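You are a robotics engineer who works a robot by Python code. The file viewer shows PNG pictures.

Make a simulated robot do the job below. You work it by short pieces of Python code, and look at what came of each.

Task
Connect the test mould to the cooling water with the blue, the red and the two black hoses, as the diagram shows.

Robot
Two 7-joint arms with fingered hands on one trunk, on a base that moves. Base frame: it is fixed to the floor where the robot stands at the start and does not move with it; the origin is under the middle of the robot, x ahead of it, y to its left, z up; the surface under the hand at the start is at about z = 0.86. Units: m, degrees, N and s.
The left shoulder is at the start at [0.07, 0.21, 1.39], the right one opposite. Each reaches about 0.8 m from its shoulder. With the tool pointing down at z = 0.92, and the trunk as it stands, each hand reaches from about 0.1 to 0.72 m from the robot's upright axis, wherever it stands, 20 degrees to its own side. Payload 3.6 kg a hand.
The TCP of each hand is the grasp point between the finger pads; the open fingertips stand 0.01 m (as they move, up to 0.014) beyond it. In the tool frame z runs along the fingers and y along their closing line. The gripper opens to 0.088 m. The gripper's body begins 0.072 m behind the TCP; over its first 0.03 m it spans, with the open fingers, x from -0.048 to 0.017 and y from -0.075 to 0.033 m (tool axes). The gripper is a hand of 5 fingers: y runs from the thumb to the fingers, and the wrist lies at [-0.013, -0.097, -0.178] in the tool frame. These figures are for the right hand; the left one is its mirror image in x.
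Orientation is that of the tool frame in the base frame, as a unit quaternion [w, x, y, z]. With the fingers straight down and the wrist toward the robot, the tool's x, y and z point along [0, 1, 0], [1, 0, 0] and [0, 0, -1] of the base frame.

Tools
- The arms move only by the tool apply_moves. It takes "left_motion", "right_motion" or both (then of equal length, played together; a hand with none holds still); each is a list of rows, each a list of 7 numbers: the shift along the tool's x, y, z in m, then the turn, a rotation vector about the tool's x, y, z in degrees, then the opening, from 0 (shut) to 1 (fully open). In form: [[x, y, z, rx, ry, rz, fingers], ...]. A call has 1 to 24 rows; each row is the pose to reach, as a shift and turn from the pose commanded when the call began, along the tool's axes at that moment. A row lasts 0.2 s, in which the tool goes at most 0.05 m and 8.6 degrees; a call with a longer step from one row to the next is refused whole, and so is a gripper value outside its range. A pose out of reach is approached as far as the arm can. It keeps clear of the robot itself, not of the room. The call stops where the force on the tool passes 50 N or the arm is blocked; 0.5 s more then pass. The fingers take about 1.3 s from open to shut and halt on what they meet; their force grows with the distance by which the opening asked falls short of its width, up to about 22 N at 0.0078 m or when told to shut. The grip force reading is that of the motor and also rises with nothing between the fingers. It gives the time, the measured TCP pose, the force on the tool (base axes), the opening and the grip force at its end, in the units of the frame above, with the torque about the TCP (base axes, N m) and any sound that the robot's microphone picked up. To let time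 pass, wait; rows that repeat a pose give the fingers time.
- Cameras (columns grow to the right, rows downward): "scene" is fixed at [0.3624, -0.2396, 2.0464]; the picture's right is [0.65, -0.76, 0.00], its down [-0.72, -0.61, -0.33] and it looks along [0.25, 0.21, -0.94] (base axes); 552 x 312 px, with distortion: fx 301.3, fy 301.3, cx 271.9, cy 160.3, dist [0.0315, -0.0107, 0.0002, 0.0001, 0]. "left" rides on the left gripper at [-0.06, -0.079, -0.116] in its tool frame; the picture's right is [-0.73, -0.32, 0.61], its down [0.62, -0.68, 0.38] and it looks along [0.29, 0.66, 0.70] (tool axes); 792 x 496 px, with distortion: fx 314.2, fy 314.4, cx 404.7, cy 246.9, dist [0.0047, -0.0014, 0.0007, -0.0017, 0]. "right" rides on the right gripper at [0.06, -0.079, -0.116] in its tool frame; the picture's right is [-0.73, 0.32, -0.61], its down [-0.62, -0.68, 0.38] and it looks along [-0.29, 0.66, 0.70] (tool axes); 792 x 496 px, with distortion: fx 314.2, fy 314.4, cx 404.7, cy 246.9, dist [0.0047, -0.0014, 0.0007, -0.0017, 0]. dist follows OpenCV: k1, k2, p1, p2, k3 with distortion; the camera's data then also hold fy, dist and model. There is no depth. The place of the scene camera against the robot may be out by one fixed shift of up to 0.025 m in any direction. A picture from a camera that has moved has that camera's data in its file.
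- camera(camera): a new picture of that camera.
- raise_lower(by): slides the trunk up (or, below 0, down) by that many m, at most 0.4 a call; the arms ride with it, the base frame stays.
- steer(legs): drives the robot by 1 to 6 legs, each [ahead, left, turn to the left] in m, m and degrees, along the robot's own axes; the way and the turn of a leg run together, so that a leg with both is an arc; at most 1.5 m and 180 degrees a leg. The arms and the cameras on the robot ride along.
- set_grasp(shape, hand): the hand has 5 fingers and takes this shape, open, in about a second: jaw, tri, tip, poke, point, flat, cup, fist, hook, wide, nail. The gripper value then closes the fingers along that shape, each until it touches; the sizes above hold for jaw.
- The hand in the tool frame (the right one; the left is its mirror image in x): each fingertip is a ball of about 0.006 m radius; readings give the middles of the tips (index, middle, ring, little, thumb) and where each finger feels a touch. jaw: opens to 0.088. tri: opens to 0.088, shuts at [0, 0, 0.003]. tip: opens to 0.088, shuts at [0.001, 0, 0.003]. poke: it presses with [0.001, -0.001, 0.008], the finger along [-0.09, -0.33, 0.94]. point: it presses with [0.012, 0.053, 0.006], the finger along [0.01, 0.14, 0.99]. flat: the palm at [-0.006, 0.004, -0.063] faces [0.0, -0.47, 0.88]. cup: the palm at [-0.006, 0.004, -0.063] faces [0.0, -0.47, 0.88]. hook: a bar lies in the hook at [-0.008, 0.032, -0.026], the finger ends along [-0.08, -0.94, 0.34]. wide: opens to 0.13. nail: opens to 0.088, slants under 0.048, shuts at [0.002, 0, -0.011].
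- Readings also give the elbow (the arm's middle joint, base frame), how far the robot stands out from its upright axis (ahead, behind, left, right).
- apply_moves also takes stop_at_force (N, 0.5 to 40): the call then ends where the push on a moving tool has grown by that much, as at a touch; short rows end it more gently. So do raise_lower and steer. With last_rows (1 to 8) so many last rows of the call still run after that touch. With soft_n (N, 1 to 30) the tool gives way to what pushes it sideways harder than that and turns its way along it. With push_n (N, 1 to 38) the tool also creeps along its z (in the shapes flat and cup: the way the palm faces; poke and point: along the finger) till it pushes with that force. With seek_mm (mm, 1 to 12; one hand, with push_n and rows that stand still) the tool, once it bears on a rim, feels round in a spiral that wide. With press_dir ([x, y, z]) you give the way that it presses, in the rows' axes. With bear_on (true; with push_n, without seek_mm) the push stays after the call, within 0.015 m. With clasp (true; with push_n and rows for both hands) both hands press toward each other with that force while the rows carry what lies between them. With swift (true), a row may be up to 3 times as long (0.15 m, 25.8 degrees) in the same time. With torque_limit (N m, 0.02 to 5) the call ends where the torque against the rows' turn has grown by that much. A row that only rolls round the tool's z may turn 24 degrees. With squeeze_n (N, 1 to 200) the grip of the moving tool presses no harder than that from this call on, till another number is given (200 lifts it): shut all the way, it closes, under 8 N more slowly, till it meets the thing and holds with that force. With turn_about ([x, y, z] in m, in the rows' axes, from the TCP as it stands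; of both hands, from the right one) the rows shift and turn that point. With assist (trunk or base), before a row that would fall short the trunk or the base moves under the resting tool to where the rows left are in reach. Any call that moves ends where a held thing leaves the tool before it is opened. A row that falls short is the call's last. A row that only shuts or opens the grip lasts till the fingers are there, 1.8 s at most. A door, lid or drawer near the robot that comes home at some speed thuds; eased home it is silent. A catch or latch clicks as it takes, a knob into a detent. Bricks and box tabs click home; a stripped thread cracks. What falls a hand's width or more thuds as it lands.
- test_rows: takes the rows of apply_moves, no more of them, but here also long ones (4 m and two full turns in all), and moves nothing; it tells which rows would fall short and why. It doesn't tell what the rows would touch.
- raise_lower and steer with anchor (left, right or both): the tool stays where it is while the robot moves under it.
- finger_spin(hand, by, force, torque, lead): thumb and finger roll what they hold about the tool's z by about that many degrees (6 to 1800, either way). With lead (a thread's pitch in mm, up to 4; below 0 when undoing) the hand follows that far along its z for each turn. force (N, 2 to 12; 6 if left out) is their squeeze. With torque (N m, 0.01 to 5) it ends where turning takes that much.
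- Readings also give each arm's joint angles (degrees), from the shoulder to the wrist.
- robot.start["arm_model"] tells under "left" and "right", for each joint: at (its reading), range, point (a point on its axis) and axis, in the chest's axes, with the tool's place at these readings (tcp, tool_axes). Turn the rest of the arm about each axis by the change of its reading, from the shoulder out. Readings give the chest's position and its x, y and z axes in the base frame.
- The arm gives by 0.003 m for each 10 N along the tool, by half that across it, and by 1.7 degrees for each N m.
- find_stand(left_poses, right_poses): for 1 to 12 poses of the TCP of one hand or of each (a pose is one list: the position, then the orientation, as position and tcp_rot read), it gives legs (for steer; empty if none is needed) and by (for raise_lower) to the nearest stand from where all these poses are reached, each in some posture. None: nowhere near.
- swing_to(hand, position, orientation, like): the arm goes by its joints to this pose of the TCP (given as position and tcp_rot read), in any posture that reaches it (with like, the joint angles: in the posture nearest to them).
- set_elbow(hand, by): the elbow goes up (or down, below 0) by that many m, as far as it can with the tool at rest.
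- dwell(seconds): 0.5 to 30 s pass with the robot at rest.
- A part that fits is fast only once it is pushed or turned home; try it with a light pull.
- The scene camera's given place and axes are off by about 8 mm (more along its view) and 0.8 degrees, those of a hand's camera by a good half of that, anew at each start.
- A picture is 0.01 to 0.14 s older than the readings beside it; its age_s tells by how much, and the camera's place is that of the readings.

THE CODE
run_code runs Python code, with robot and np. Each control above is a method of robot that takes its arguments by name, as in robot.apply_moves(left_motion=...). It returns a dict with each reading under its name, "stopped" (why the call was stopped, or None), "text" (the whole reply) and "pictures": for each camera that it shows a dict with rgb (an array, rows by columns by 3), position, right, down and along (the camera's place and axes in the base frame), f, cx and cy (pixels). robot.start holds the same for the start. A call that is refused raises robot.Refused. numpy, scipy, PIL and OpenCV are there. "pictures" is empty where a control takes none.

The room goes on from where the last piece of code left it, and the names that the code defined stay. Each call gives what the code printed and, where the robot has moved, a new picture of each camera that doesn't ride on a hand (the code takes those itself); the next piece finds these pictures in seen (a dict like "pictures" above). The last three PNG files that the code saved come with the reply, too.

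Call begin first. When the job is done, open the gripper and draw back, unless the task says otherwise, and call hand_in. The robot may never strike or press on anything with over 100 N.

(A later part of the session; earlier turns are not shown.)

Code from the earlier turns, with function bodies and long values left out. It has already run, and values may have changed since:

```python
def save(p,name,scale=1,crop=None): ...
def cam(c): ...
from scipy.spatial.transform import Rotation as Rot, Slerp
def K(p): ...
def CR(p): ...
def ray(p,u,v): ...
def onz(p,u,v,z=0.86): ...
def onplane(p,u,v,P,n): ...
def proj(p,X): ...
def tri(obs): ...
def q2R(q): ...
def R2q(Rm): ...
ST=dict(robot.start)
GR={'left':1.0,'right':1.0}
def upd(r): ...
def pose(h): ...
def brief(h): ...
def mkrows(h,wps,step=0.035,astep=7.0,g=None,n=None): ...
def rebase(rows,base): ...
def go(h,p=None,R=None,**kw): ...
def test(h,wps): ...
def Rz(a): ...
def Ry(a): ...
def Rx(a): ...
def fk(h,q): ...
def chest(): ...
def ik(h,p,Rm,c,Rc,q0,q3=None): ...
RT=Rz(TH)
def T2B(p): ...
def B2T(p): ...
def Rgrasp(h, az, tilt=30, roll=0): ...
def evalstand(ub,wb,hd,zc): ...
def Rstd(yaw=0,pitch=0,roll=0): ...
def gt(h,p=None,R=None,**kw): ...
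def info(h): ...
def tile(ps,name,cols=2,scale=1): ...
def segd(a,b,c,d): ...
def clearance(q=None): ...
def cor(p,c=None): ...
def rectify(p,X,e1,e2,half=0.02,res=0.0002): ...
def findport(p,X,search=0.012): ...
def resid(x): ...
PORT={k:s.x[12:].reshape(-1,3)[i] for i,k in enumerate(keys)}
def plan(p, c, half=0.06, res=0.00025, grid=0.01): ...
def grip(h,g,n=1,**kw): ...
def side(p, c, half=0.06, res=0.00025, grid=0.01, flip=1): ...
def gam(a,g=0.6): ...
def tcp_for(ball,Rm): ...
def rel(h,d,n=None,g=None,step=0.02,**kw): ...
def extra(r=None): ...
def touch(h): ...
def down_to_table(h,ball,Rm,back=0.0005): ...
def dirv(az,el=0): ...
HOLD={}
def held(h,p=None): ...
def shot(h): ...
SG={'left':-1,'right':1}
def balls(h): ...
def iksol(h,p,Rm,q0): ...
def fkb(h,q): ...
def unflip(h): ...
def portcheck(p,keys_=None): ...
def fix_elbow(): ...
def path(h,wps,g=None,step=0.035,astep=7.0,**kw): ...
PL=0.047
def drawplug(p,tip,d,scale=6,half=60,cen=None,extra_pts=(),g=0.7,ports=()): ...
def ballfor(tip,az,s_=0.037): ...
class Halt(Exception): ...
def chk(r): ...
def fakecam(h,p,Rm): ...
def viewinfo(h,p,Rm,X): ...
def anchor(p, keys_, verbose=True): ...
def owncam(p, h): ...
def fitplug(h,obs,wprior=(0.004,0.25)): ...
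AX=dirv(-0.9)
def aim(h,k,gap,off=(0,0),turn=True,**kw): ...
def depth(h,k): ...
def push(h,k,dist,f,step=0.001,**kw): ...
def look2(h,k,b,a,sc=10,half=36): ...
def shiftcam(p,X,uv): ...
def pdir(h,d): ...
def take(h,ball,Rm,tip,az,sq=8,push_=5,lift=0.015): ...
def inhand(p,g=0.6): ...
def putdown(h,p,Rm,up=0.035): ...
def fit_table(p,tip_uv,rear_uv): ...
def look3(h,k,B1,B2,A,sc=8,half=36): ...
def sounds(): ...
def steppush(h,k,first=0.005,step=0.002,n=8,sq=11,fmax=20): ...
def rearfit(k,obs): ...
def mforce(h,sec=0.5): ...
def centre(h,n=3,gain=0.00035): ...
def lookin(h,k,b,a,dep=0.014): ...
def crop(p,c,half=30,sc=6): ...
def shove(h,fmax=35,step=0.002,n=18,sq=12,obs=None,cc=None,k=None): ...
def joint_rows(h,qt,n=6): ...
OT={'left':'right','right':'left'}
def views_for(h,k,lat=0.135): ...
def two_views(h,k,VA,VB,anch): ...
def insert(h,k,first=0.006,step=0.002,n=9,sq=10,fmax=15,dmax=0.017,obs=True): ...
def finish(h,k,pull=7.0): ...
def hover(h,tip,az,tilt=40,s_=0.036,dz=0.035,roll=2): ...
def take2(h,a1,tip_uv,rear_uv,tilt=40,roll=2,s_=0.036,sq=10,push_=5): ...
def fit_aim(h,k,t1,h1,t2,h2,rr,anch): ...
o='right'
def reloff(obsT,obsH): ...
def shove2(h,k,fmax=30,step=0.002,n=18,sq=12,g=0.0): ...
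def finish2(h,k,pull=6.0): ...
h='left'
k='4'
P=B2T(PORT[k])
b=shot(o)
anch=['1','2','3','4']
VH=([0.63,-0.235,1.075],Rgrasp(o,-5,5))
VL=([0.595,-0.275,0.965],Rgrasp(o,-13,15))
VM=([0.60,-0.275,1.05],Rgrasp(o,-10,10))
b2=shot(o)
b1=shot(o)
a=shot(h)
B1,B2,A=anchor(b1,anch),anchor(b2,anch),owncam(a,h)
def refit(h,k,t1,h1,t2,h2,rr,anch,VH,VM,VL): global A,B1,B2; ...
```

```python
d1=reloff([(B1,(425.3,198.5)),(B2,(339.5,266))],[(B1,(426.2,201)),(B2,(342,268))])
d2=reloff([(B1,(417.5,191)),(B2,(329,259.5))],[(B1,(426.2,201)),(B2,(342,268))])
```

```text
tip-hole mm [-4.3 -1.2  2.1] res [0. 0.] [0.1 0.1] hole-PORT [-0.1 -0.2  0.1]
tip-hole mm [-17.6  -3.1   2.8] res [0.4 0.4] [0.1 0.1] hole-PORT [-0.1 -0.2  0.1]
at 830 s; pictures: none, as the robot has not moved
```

```python
def turn_about_tip(h,daz=0,del_=0,d=(0,0,0)):
    p,Rm=pose(h);t,_=HOLD[h];tipB=p+Rm@t
    R2=RT@Rz(daz)@Ry(-del_)@RT.T@Rm
    return go(h,tipB+T2B(d)-R2@t,R2,step=0.004,astep=3)
def creep(h,k,d,adv=(0.0035,0.003)):
    o=OT[h];cc=B2T(PORT[k])-AX*0.008;ims=[]
    if np.linalg.norm(d)>0: rel(h,d,n=1)
    depth(h,k);ims.append(crop(shot(o),cc,20,9))
    for x in adv:
        r=rel(h,AX*x,step=0.0018,stop_at_force=2);depth(h,k);ims.append(crop(shot(o),cc,20,9))
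        if r['stopped']: break
    touch(h);tile(ims,'a.png',len(ims));return r
turn_about_tip(h,daz=-3,d=(0,0.0008,-0.0016))
r=creep(h,k,[0,0,0])
```

```text
depth mm -3.1 lateral [ 0.2 -2.9] F [-0.1  0.7  0.1]
depth mm -0.7 lateral [-0.3 -3.8] F [-0.2 -0.1  0.2]
depth mm 1.6 lateral [ 1.4 -2.6] F [-0.6 -0.7 -1.2]
    left_touch: [[-0.0004, 0.0078, 0.0026], -, -, -, [0.001, -0.0074, 0.0015]]
    tips [[0.0, 10.7, 3.7], [7.2, -2.2, -49.2], [0.5, -11.6, 3.3]] w 0.0087 gf 6.3
at 833 s; pictures: scene, a.png
```

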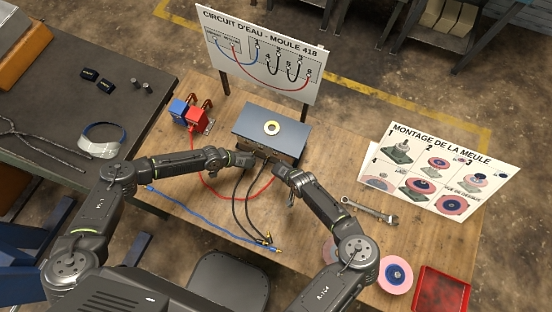

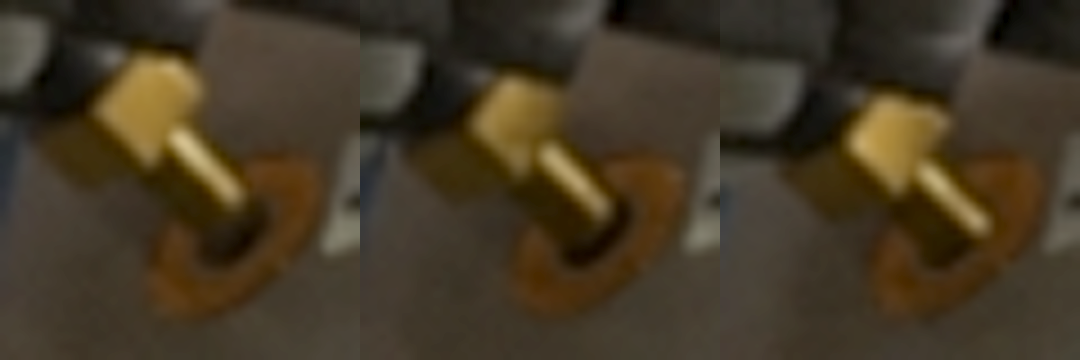

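```python
r=rel(h,AX*0.003,step=0.0015,stop_at_force=3);depth(h,k)
if not r['stopped']:
    r,ims=insert(h,k,first=0.0005,sq=18,fmax=14.5,dmax=0.017,n=10)
    touch(h)
    if ims: tile(ims,'a.png',4)
```

```text
depth mm 4.8 lateral [ 1.4 -1.5] F [-2.3 -0.7 -0.2]
depth mm 5.0 lateral [ 1.5 -2.2] F [-1.6  1.3 -1. ]
depth mm 6.7 lateral [ 1.6 -1.5] F [-4.9  1.3 -0.8]
     w 0.005 gf 18.3 []
depth mm 6.1 lateral [ 0.6 -3.1] F [-7.8  3.   0.9]
     w 0.0042 gf 18.1 []
depth mm 7.7 lateral [ 1.5 -2. ] F [-10.2   1.4  -0.3]
     w 0.0041 gf 18.8 []
depth mm 10.2 lateral [ 2.  -1.7] F [-8.9  0.5 -1.6]
     w 0.0042 gf 17.3 []
depth mm 11.3 lateral [ 3.7 -3.4] F [-11.9   1.1  -1.2]
     w 0.0028 gf 18.0 []
depth mm 13.1 lateral [ 2.8 -4. ] F [-13.3   2.2  -2.2]
     w 0.0032 gf 17.7 []
depth mm 14.7 lateral [ 3.5 -3.9] F [-15.7   1.7  -2.9]
     w 0.0021 gf 18.4 []
    left_touch: [[-0.0009, 0.008, -0.0132], [0.0038, 0.002, -0.0302], -, -, [0.0004, -0.006, -0.0173]]
    tips [[-3.0, 2.5, 2.1], [6.9, -1.5, -50.0], [2.0, -3.9, 1.2]] w 0.0021 gf 18.4
at 840 s; pictures: scene, a.png
```

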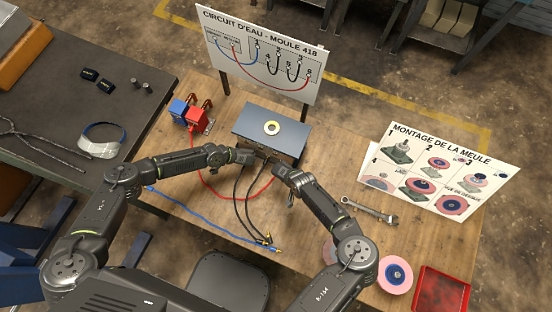

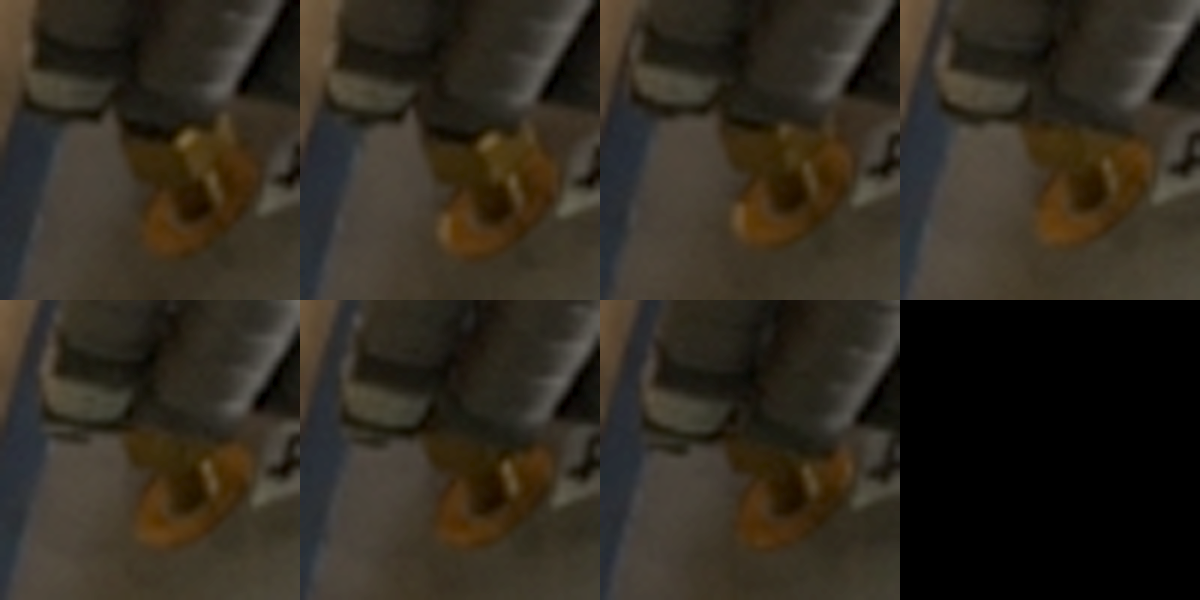

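```python
rel(h,-AX*0.003,n=1);depth(h,k);touch(h);info(h)
b1=shot(o);a=shot(h)
P=B2T(PORT[k])
tile([drawplug(anchor(b1,anch),P+AX*0.004,AX,scale=8,half=45,ports=k),drawplug(owncam(a,h),P+AX*0.004,AX,scale=6,half=60,ports=k)],'a.png',2)
```

```text
depth mm 14.5 lateral [ 3.9 -4. ] F [-9.9 -0.4 -2.8]
    left_touch: [[-0.0016, 0.0072, -0.0123], [0.0027, 0.0027, -0.0294], -, -, [0.0011, -0.0062, -0.0175]]
    tips [[-3.0, 2.5, 2.1], [6.9, -1.5, -50.0], [0.7, -2.9, 0.6]] w 0.0021 gf 18.4
left T [ 0.6362 -0.1255  0.9072] elb [0.33 0.12 1.19] F [-9.9 -0.4 -2.8] w 0.0021 gf 18.4 j [52, 27, -85, 65, 90, -17, -81]
no anchor
at 841 s; pictures: scene, a.png
```

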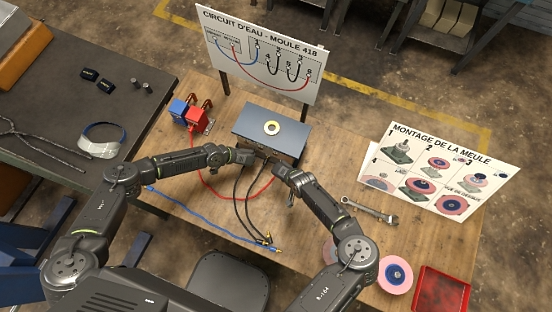

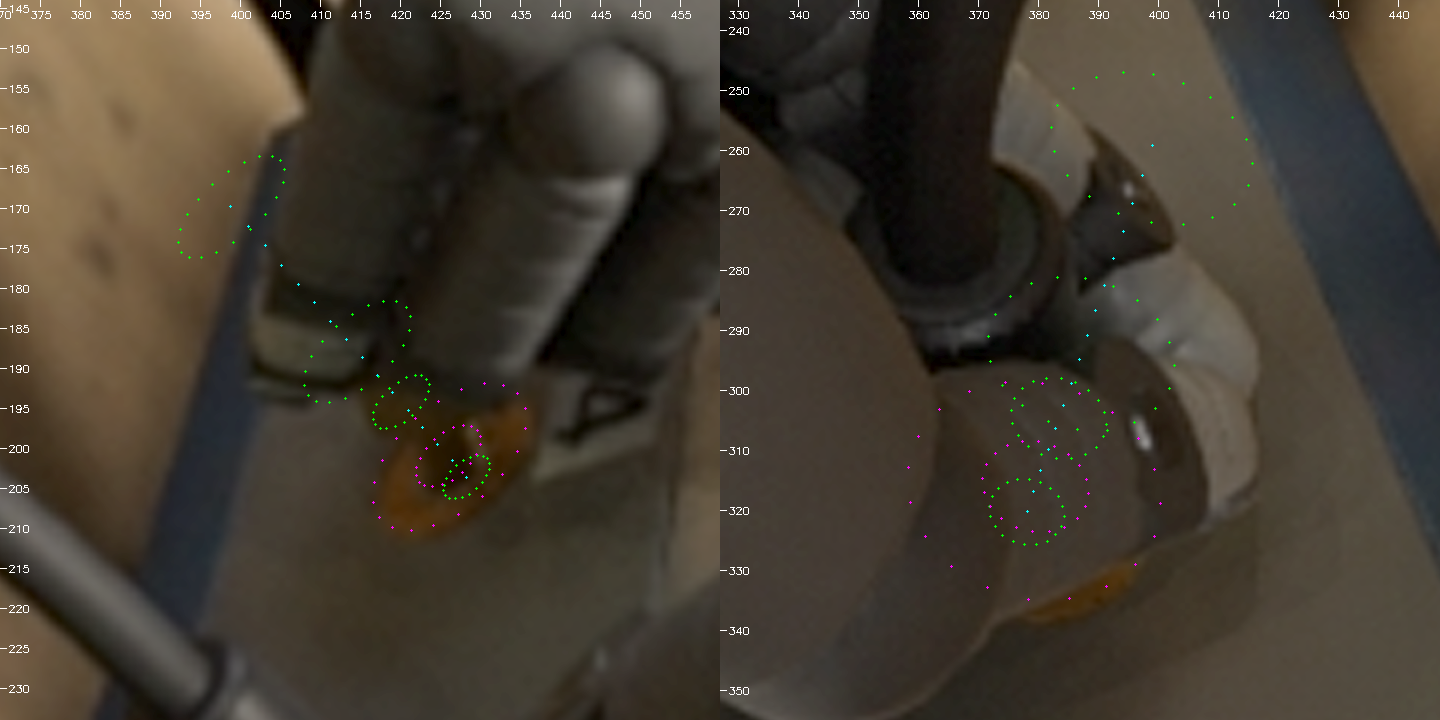

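```python
A=cor(owncam(a,h));oo,dd=ray(A,367,277);oo,dd=B2T(oo),B2T(dd)
for dep in (0.002,0.004):
    L=0.047-dep
    ts=np.linspace(0.08,0.2,1201);X=oo+np.outer(ts,dd);e=np.linalg.norm(X-P,axis=1)-L
    i=np.where((e[:-1]>0)&(e[1:]<=0))[0][0];dv=(P-X[i])/L
    print(dep,X[i]-P,'az',np.degrees(np.arctan2(dv[1],dv[0])).round(1),'el',np.degrees(np.arcsin(dv[2])).round(1))
    p,Rl=pose(h);print('grip pt tool',(Rl.T@(T2B(X[i]+dv*0.011)-p)*1000).round(1))
balls(h)
```

```text
0.002 [-0.0416  0.0078  0.0154] az -10.6 el -20.1
grip pt tool [  1.2  -0.1 -21.5]
0.004 [-0.0399  0.0064  0.0148] az -9.1 el -20.2
grip pt tool [  2.2   1.1 -19.9]
balls [[0.635, -0.1281, 0.9038], [0.6125, -0.1234, 0.9518], [0.637, -0.1226, 0.907]]
at 841 s; pictures: none, as the robot has not moved
```

```python
p,Rl=pose(h);dv=dirv(-10,-20);HOLD[h]=(Rl.T@(T2B(P+dv*0.002)-p),Rl.T@T2B(dv))
def about(h,C,daz=0,del_=0,d=(0,0,0),**kw):
    # one row: turn about table-frame point C, plus shift d (relative to commanded pose)
    p,Rm=pose(h);Q=RT@Rz(daz)@Ry(-del_)@RT.T
    dp=(Q@(p-T2B(C))+T2B(C)-p)+T2B(d);rv=Rot.from_matrix(Rm.T@Q@Rm).as_rotvec(degrees=True)
    r=upd(robot.apply_moves(**{h+'_motion':[[float(x) for x in Rm.T@dp]+[float(x) for x in rv]+[GR[h]]]},**kw))
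    if r['stopped']: print('STOPPED',r['stopped'])
    return r
ims=[];cc=P-AX*0.012
for i in range(4):
    F=B2T(ST[h+'_force']);adv=np.clip((7+F[0])*0.0003,-0.001,0.0015)
    r=about(h,P,daz=1.3,del_=3.2,d=AX*adv+[0,-0.0006,-0.001],squeeze_n=14);depth(h,k);print(sounds())
    ims.append(crop(shot(o),cc,25,6))
    if r['stopped']: break
touch(h);info(h);a=shot(h)
tile(ims,'a.png',4);save(drawplug(owncam(a,h),P+AX*0.004,AX,scale=6,half=60,ports=k),'b.png')
```

```text
depth mm 0.1 lateral [-1.  -2.7] F [-8.5  1.8 -3.2]
[]
depth mm 2.7 lateral [-1.1 -3.5] F [-3.2  2.9 -2.2]
[]
depth mm 2.8 lateral [-1.9 -2.2] F [-4.6  1.9 -2.6]
[]
depth mm 3.1 lateral [-3.6 -3.7] F [-3.7  1.2 -2.7]
[]
    left_touch: [[-0.0012, 0.0093, -0.0146], [0.0045, 0.0028, -0.029], -, -, [0.0005, -0.0045, -0.0165]]
    tips [[-2.0, 4.7, 2.3], [6.9, -1.5, -50.0], [0.0, -2.7, 0.8]] w 0.001 gf 13.8
left T [ 0.6388 -0.1308  0.8994] elb [0.29 0.12 1.14] F [-3.7  1.2 -2.7] w 0.001 gf 13.8 j [38, 25, -68, 68, 40, -11, -52]
at 844 s; pictures: scene, a.png, b.png
```

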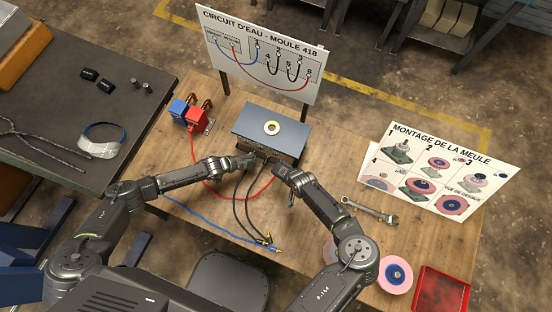

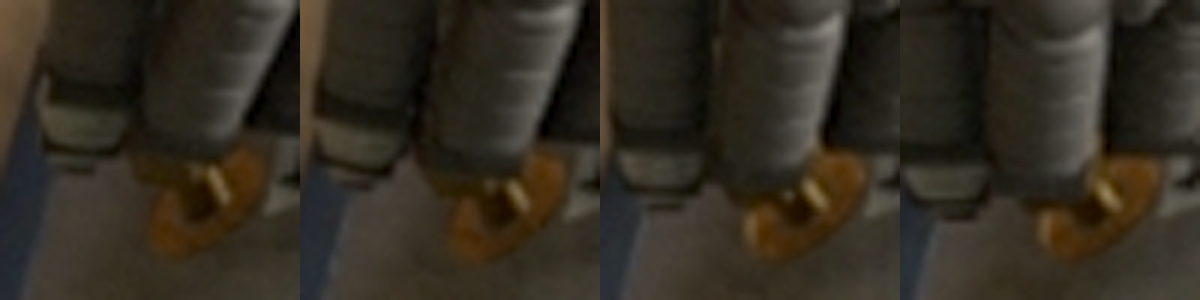

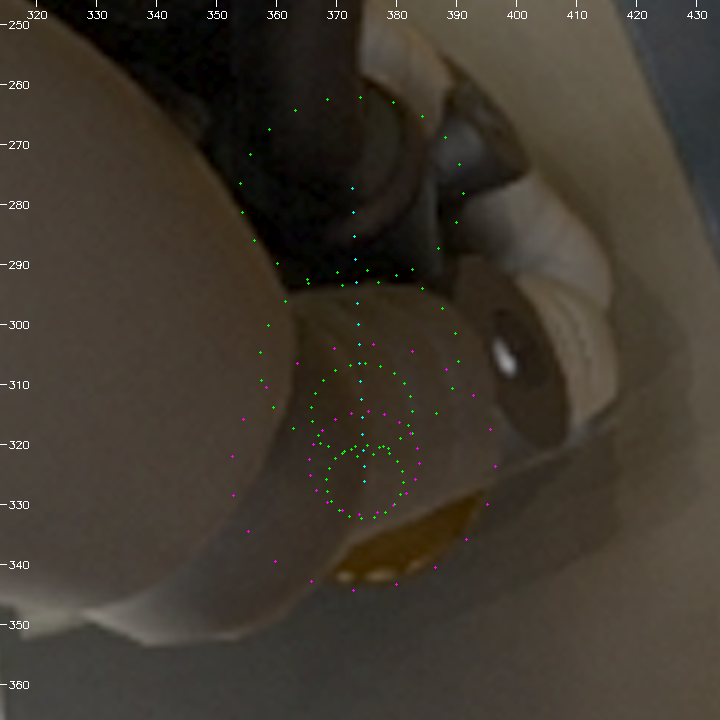

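```python
ims=[]
for i in range(6):
    r=about(h,P,daz=0,del_=1.0 if i<3 else 0,d=AX*0.0018+[0,0,-0.0002],squeeze_n=14);depth(h,k);print(sounds(),B2T(pose(h)[0]))
    ims.append(crop(shot(o),cc,25,6));F=B2T(ST[h+'_force'])
    if r['stopped'] or sounds() or F[0]<-12: break
touch(h);info(h);a=shot(h)
tile(ims,'a.png',3);save(drawplug(owncam(a,h),P+AX*0.008,AX,scale=6,half=60,ports=k,g=0.5),'b.png')
```

```text
depth mm 4.4 lateral [-2.4 -3.2] F [-6.2  1.6 -3.3]
[] [ 0.6403 -0.1296  0.8996]
depth mm 7.5 lateral [-1.7 -3.1] F [-4.9  1.7 -3.1]
[] [ 0.6435 -0.129   0.8993]
depth mm 8.6 lateral [-3.8 -3.6] F [-6.3  2.6 -2.1]
[] [ 0.6448 -0.131   0.8985]
depth mm 10.1 lateral [-2.  -3.4] F [-8.6  1.5 -3.6]
[] [ 0.6463 -0.1293  0.8987]
depth mm 12.2 lateral [-1.8 -4. ] F [-7.   2.5 -2.8]
[] [ 0.6485 -0.1291  0.8981]
depth mm 12.5 lateral [-1.8 -3.9] F [-8.2  2.7 -2.9]
[] [ 0.6488 -0.1291  0.8982]
    left_touch: [[-0.001, 0.0077, -0.0144], [0.0024, 0.0027, -0.0292], -, -, [0.0003, -0.0058, -0.0171]]
    tips [[-2.0, 4.7, 2.3], [6.9, -1.5, -50.0], [-1.0, -3.4, 1.5]] w 0.0017 gf 13.9
left T [ 0.6488 -0.1291  0.8982] elb [0.29 0.11 1.14] F [-8.2  2.7 -2.9] w 0.0017 gf 13.9 j [39, 23, -69, 64, 40, -6, -53]
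at 847 s; pictures: scene, a.png, b.png
```

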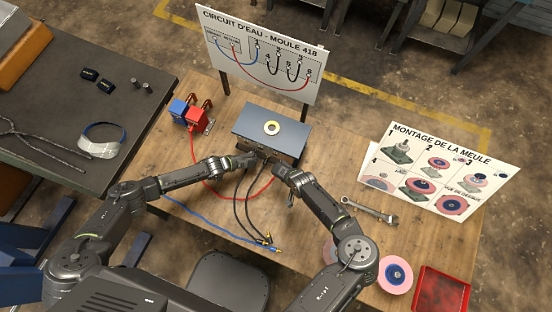

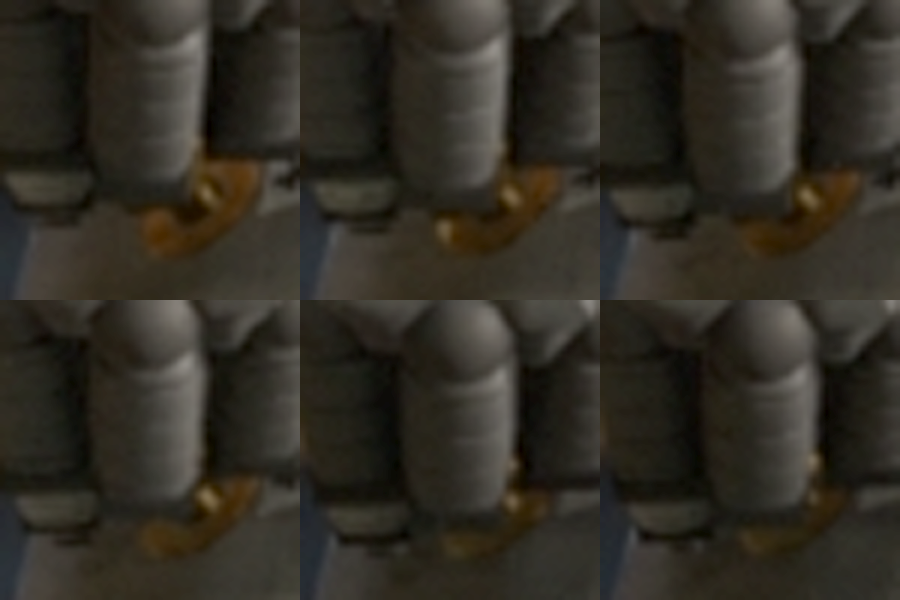

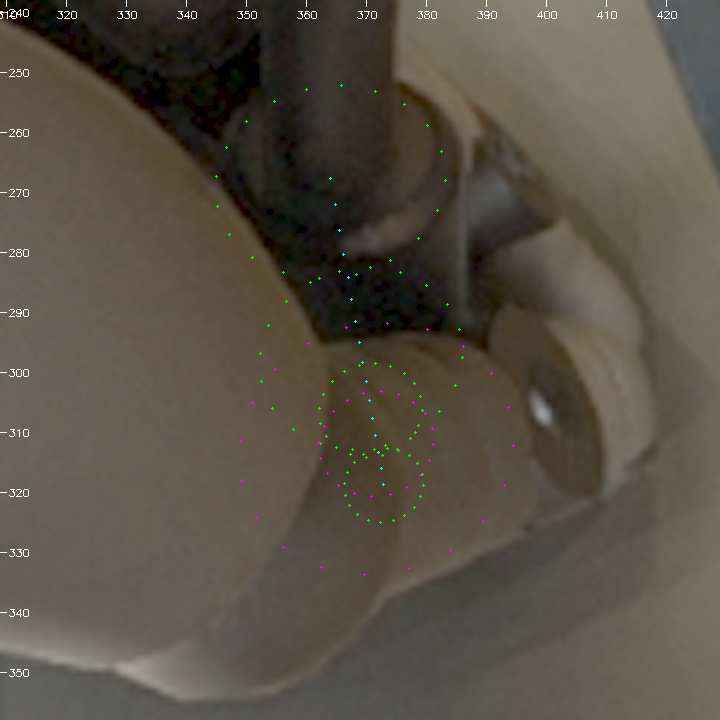

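```python
rel(h,-AX*0.0015+[0,0.0004,-0.0005],n=1);depth(h,k)
grip(h,0.1,squeeze_n=8);grip(h,0.2);grip(h,0.34);info(h);touch(h);print(sounds())
im0=crop(shot(o),cc,25,8)
rel(h,[-0.01,0,0.002],n=2);rel(h,[-0.018,0,0.05],step=0.012);info(h)
b1=shot(o);a=shot(h)
B1=anchor(b1,anch)
tile([drawplug(B1,P+AX*0.009,AX,scale=10,half=36,ports=k),drawplug(owncam(a,h),P+AX*0.009,AX,scale=8,half=45,ports=k)],'a.png',2)
```

```text
depth mm 12.6 lateral [-1.9 -4.1] F [-7.6  3.3 -2.4]
left T [ 0.6451 -0.1288  0.9013] elb [0.29 0.12 1.14] F [-7.4  2.5  1.1] w 0.0338 gf 0.0 j [38, 24, -69, 66, 40, -7, -53]
    left_touch: [[0.0054, 0.0262, 0.009], -, -, -, -]
    tips [[0.5, 24.6, 3.5], [6.5, -4.2, -40.3], [-0.3, -22.1, 2.3]] w 0.0338 gf 0.0
[]
left T [ 0.6232 -0.1316  0.9486] elb [0.26 0.14 1.13] F [-0.8  0.7  0. ] w 0.0303 gf 0.1 j [32, 29, -58, 84, 31, -20, -50]
no anchor
at 856 s; pictures: scene, a.png
```

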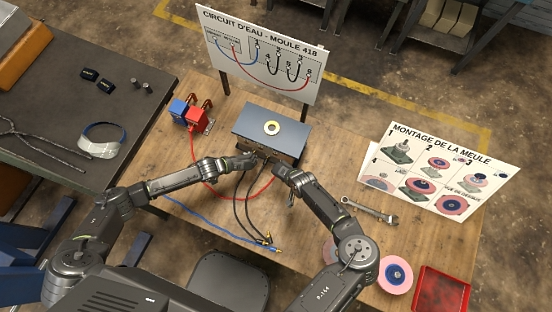

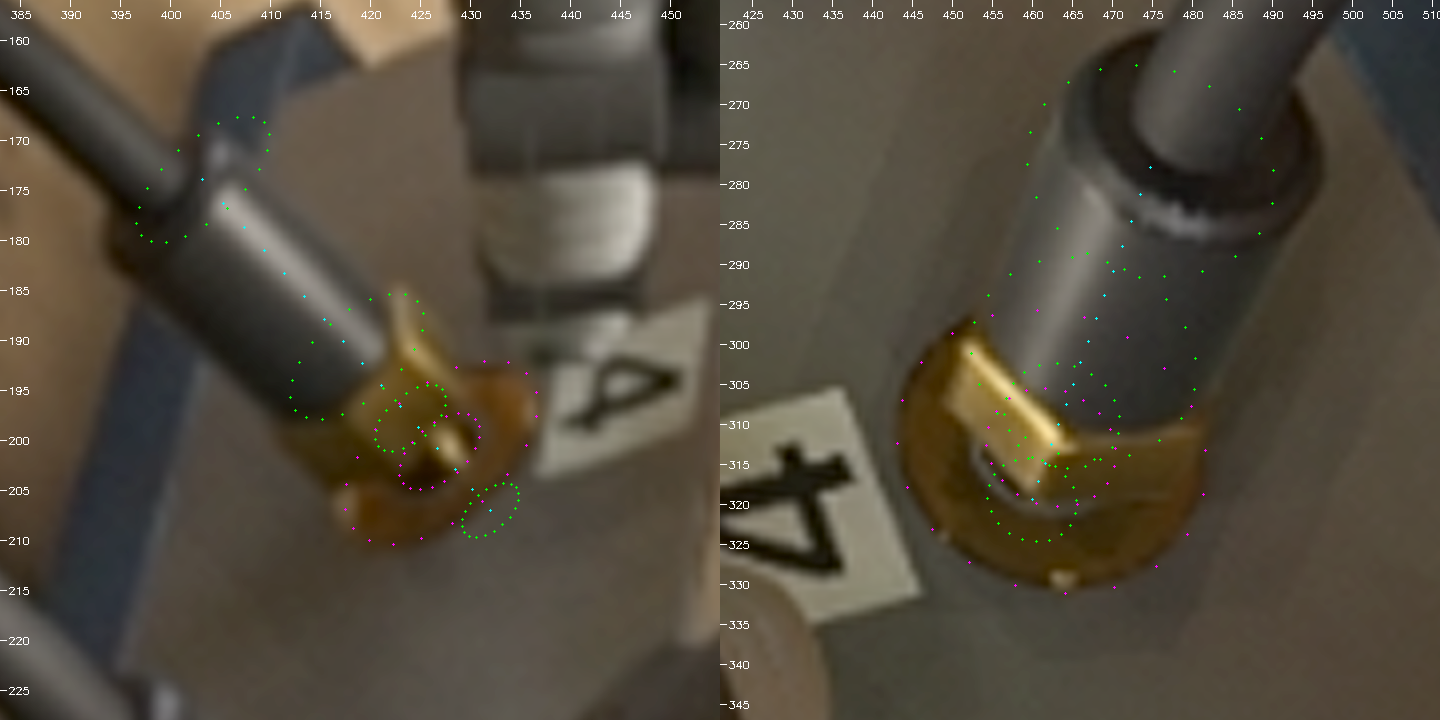

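```python
def astride(h,k,dep,sag=0.002,tilt=62,dw=0.0):
    P=B2T(PORT[k]);o=OT[h];Rm=Rgrasp(h,-1,tilt,0);ball=P-AX*(PL-dep+0.011)+[0,dw,0.001-sag];tg=tcp_for(ball,Rm)
    if GR[h]<0.3: grip(h,0.32)
    chk(gt(h,tg+[-0.004,0,0.03],Rm,step=0.015,astep=5))
    chk(gt(h,tg,Rm,step=0.005,stop_at_force=3))
    grip(h,0.04,n=2,squeeze_n=10);touch(h);balls(h)
    if sag>0.0005: rel(h,[0,-dw,sag],n=1)
    info(h);balls(h)
    b1=shot(o);a=shot(h)
    tile([drawplug(b1,P+AX*dep,AX,scale=7,half=50,ports=k,cen=ball),drawplug(owncam(a,h),P+AX*dep,AX,scale=7,half=50,ports=k,cen=ball)],'b.png',2)
astride(h,k,0.0085,sag=0.0025)
```

```text
left T [ 0.5996 -0.129   0.9449] elb [0.23 0.15 1.12] F [0.1 1.4 0.6] w 0.0303 gf 0.1 j [26, 31, -58, 86, 23, -11, -55]
left T [ 0.604  -0.13    0.9134] elb [0.24 0.14 1.12] F [-0.4  0.5  0.4] w 0.0303 gf 0.1 j [27, 28, -60, 79, 23, -5, -55]
    tips [[-1.4, 6.5, 3.6], [6.8, -1.8, -48.7], [-1.4, -9.9, 2.7]] w 0.0037 gf 2.4
balls [[0.6062, -0.1359, 0.9101], [0.564, -0.127, 0.9419], [0.6056, -0.1195, 0.9105]]
left T [ 0.6038 -0.1307  0.9151] elb [0.24 0.14 1.12] F [-3.2  0.5 -1. ] w 0.0045 gf 3.7 j [27, 29, -60, 79, 23, -5, -55]
balls [[0.6063, -0.1365, 0.9131], [0.57, -0.1267, 0.9415], [0.6056, -0.1208, 0.9126]]
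at 862 s; pictures: scene, b.png
```

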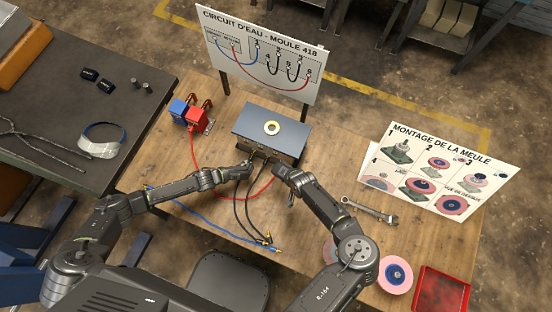

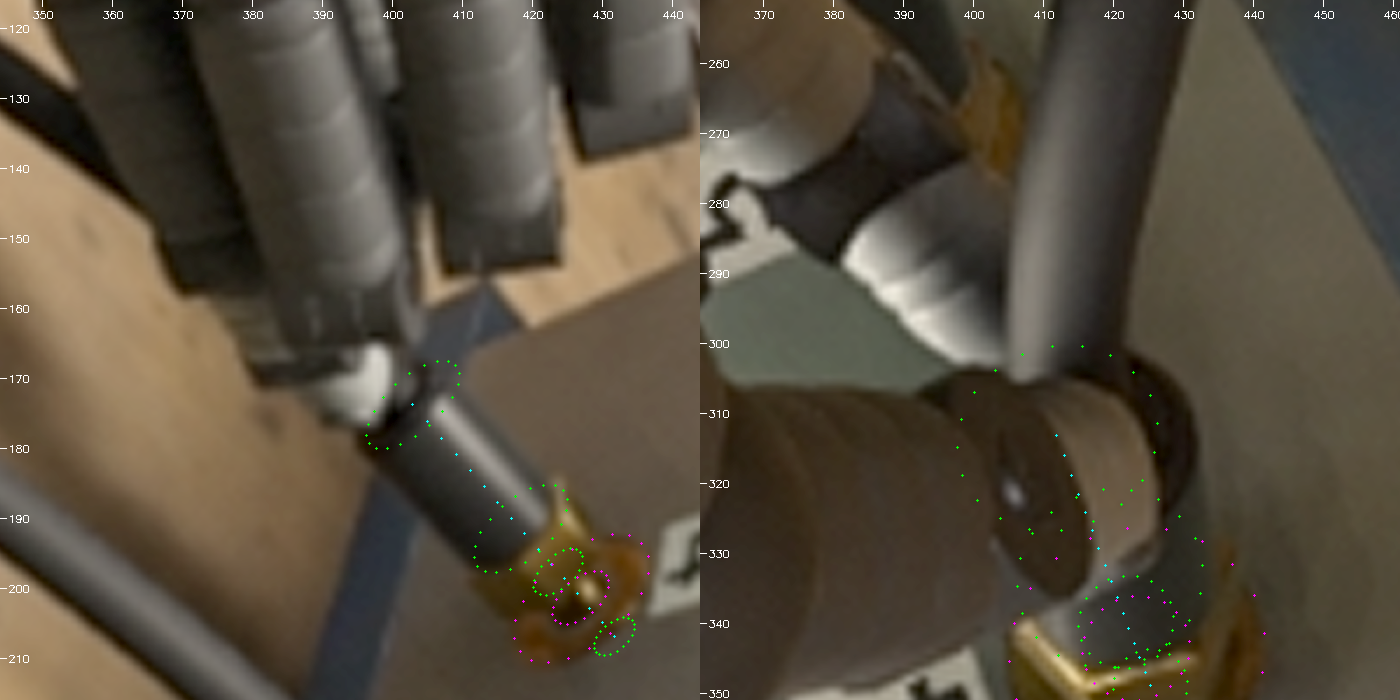

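```python
rel(h,-AX*0.002,n=1);grip(h,0.25);rel(h,[0,0,-0.0055],n=2);grip(h,0.03,n=2,squeeze_n=10);balls(h)
a0=shot(h)
rel(h,[0,-0.0008,0.004],n=2);info(h);balls(h)
b1=shot(o);a=shot(h);ball=P-AX*0.05
tile([drawplug(b1,P+AX*0.0085,AX,scale=6,half=45,ports=k,cen=ball),drawplug(owncam(a0,h),P+AX*0.0085,AX,scale=6,half=45,ports=k,cen=ball),drawplug(owncam(a,h),P+AX*0.0085,AX,scale=6,half=45,ports=k,cen=ball)],'b.png',3)
```

```text
balls [[0.6043, -0.1388, 0.9087], [0.5689, -0.1278, 0.9358], [0.6044, -0.1212, 0.9109]]
left T [ 0.6015 -0.1312  0.9143] elb [0.24 0.14 1.11] F [-0.8  1.   0.1] w 0.0046 gf 0.1 j [27, 29, -60, 79, 22, -5, -55]
balls [[0.6041, -0.1393, 0.9108], [0.5691, -0.1284, 0.9386], [0.6045, -0.1218, 0.9137]]
at 868 s; pictures: scene, b.png
```

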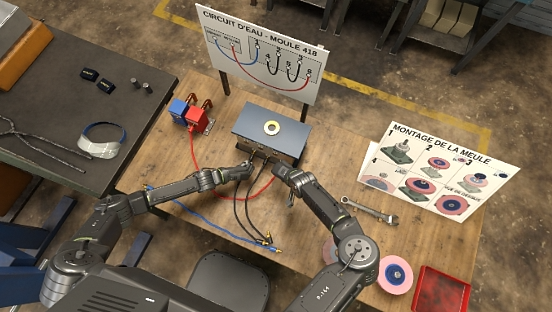

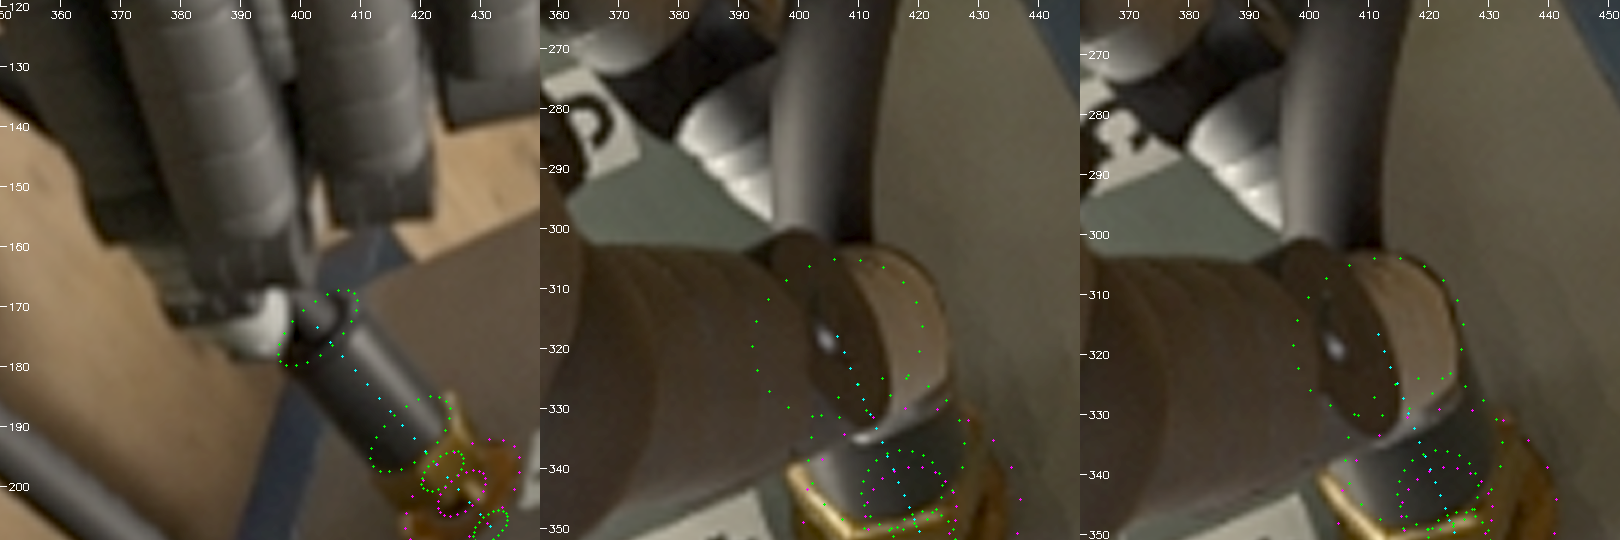

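```python
r,ims=shove2(h,k,fmax=28,g=0.02)
touch(h);tile(ims,'a.png',4)
```

```text
0 balls [[-49.8, -9.4, -3.5], [-50.3, 8.1, -1.2]] F [-3.6  0.2 -0.7] gf 7.4 []
1 balls [[-48.9, -7.2, -2.7], [-49.1, 9.3, -1.7]] F [-4.9 -0.4 -0.3] gf 4.4 []
2 balls [[-47.8, -7.6, -1.3], [-48.7, 7.8, -1.7]] F [-7.3 -0.9  0.8] gf 10.8 []
3 balls [[-46.8, -6.7, -1.0], [-46.3, 9.6, -1.9]] F [-9.2  0.2  0. ] gf 6.7 []
4 balls [[-45.3, -6.8, -1.8], [-46.1, 9.8, -1.0]] F [-10.8  -1.2   0.4] gf 4.9 []
5 balls [[-45.1, -7.4, -3.3], [-45.9, 9.2, -2.5]] F [-12.6  -0.4   0.8] gf 4.7 []
6 balls [[-43.6, -7.1, -4.8], [-42.9, 9.3, -3.2]] F [-12.1  -0.    0.1] gf 9.1 []
7 balls [[-41.2, -8.9, -6.6], [-41.3, 8.4, -7.3]] F [-11.9   1.1   0.2] gf 2.6 []
8 balls [[-34.7, -7.1, -6.4], [-36.0, 11.0, -8.1]] F [-4.5  0.9  0.5] gf 0.2 []
    left_touch: [-, -, -, -, [-0.0003, -0.0066, 0.0002]]
    tips [[-1.5, 7.9, 3.6], [6.3, -3.5, -46.5], [-3.7, -10.1, 3.1]] w 0.0011 gf 0.2
at 876 s; pictures: scene, a.png
```

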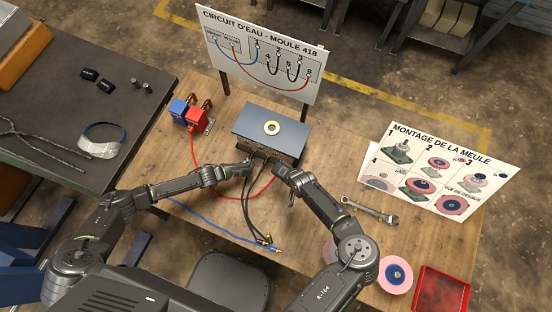

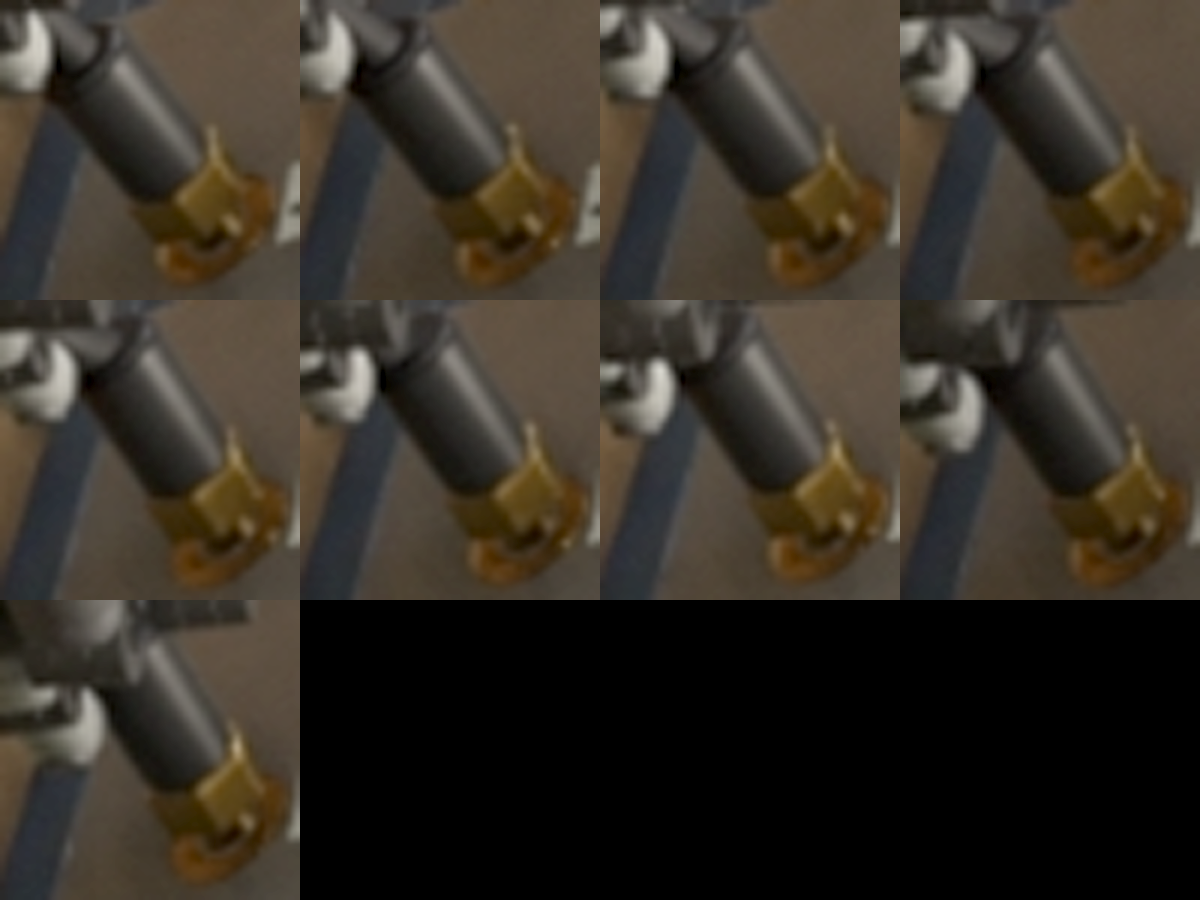

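```python
grip(h,0.3);rel(h,-AX*0.014+[0,0,0.007],n=3);info(h);balls(h);print(sounds())
b1=shot(o);a=shot(h);ball=P-AX*0.04
tile([drawplug(b1,P+AX*0.009,AX,scale=8,half=45,ports=k,cen=ball),drawplug(owncam(a,h),P+AX*0.009,AX,scale=8,half=45,ports=k,cen=ball)],'b.png',2)
```

```text
left T [ 0.6074 -0.1309  0.9196] elb [0.24 0.14 1.12] F [-0.   0.5 -0.1] w 0.0277 gf 0.1 j [27, 29, -60, 80, 22, -6, -55]
balls [[0.6102, -0.1496, 0.9176], [0.5754, -0.1281, 0.9435], [0.6097, -0.1108, 0.9185]]
[]
at 879 s; pictures: scene, b.png
```

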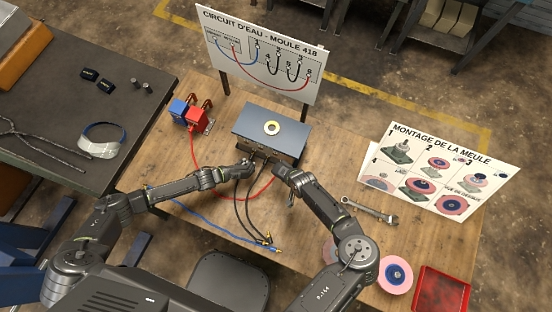

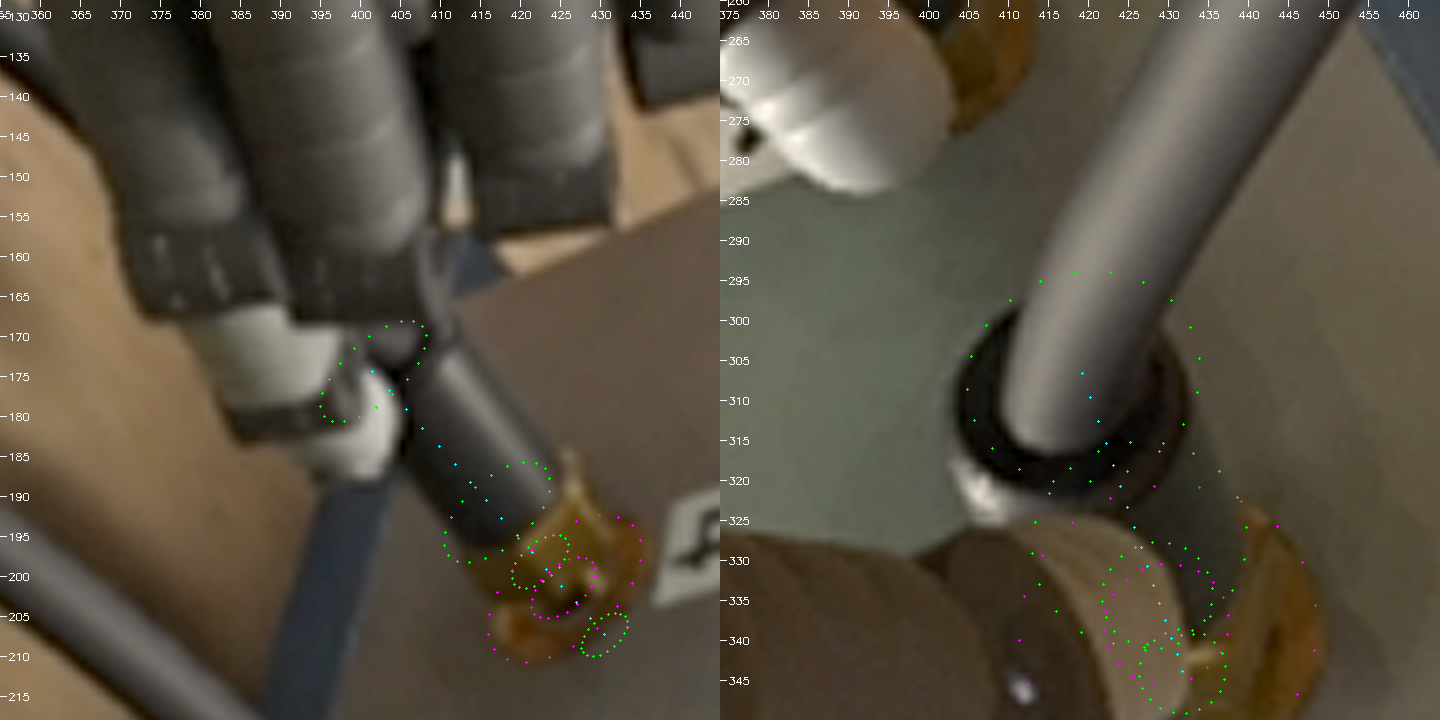

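```python
rel(h,[-0.001,0,-0.0025],n=1);grip(h,0.045,n=2,squeeze_n=10);info(h);balls(h)
b1=shot(o);a=shot(h)
tile([drawplug(b1,P+AX*0.0105,AX,scale=8,half=45,ports=k,cen=ball),drawplug(owncam(a,h),P+AX*0.0105,AX,scale=8,half=45,ports=k,cen=ball)],'b.png',2)
```

```text
left T [ 0.6048 -0.1306  0.9189] elb [0.24 0.14 1.12] F [ 1.1 -0.1 -0.3] w 0.0052 gf 5.2 j [27, 29, -60, 79, 22, -6, -55]
balls [[0.6072, -0.1353, 0.9156], [0.5691, -0.1269, 0.946], [0.6052, -0.1226, 0.917]]
at 882 s; pictures: scene, b.png
```

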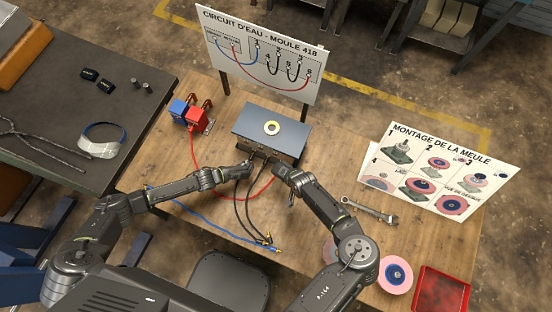

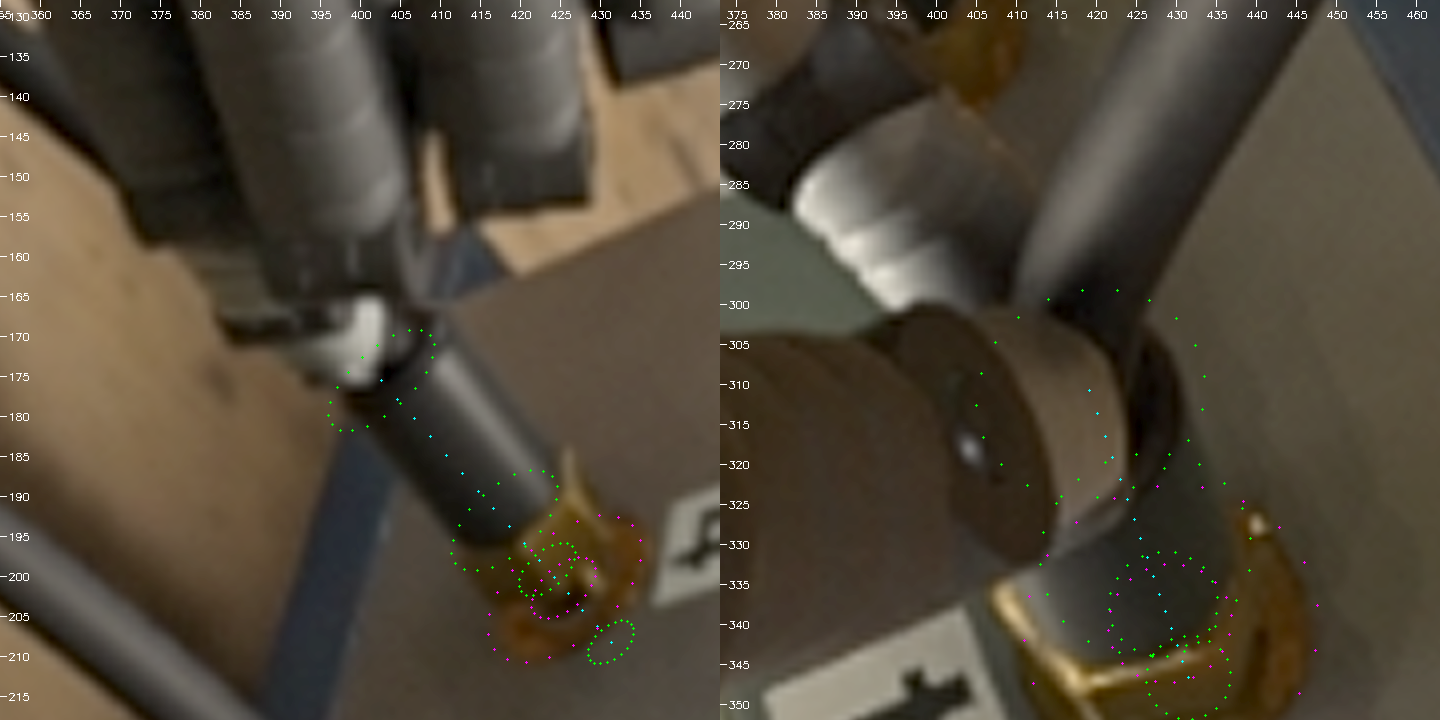

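```python
grip(h,0.13);rel(h,[0.001,0,-0.002],n=1);grip(h,0.05,n=2,squeeze_n=10);info(h);balls(h)
b1=shot(o);a=shot(h)
tile([drawplug(b1,P+AX*0.0105,AX,scale=8,half=45,ports=k,cen=ball),drawplug(owncam(a,h),P+AX*0.0105,AX,scale=8,half=45,ports=k,cen=ball)],'b.png',2)
```

```text
left T [ 0.6057 -0.1309  0.9164] elb [0.24 0.14 1.12] F [-0.7  0.4  0.8] w 0.0048 gf 2.9 j [27, 29, -60, 79, 22, -5, -55]
balls [[0.6078, -0.1376, 0.9134], [0.5673, -0.1268, 0.9443], [0.6075, -0.1217, 0.9151]]
at 885 s; pictures: scene, b.png
```

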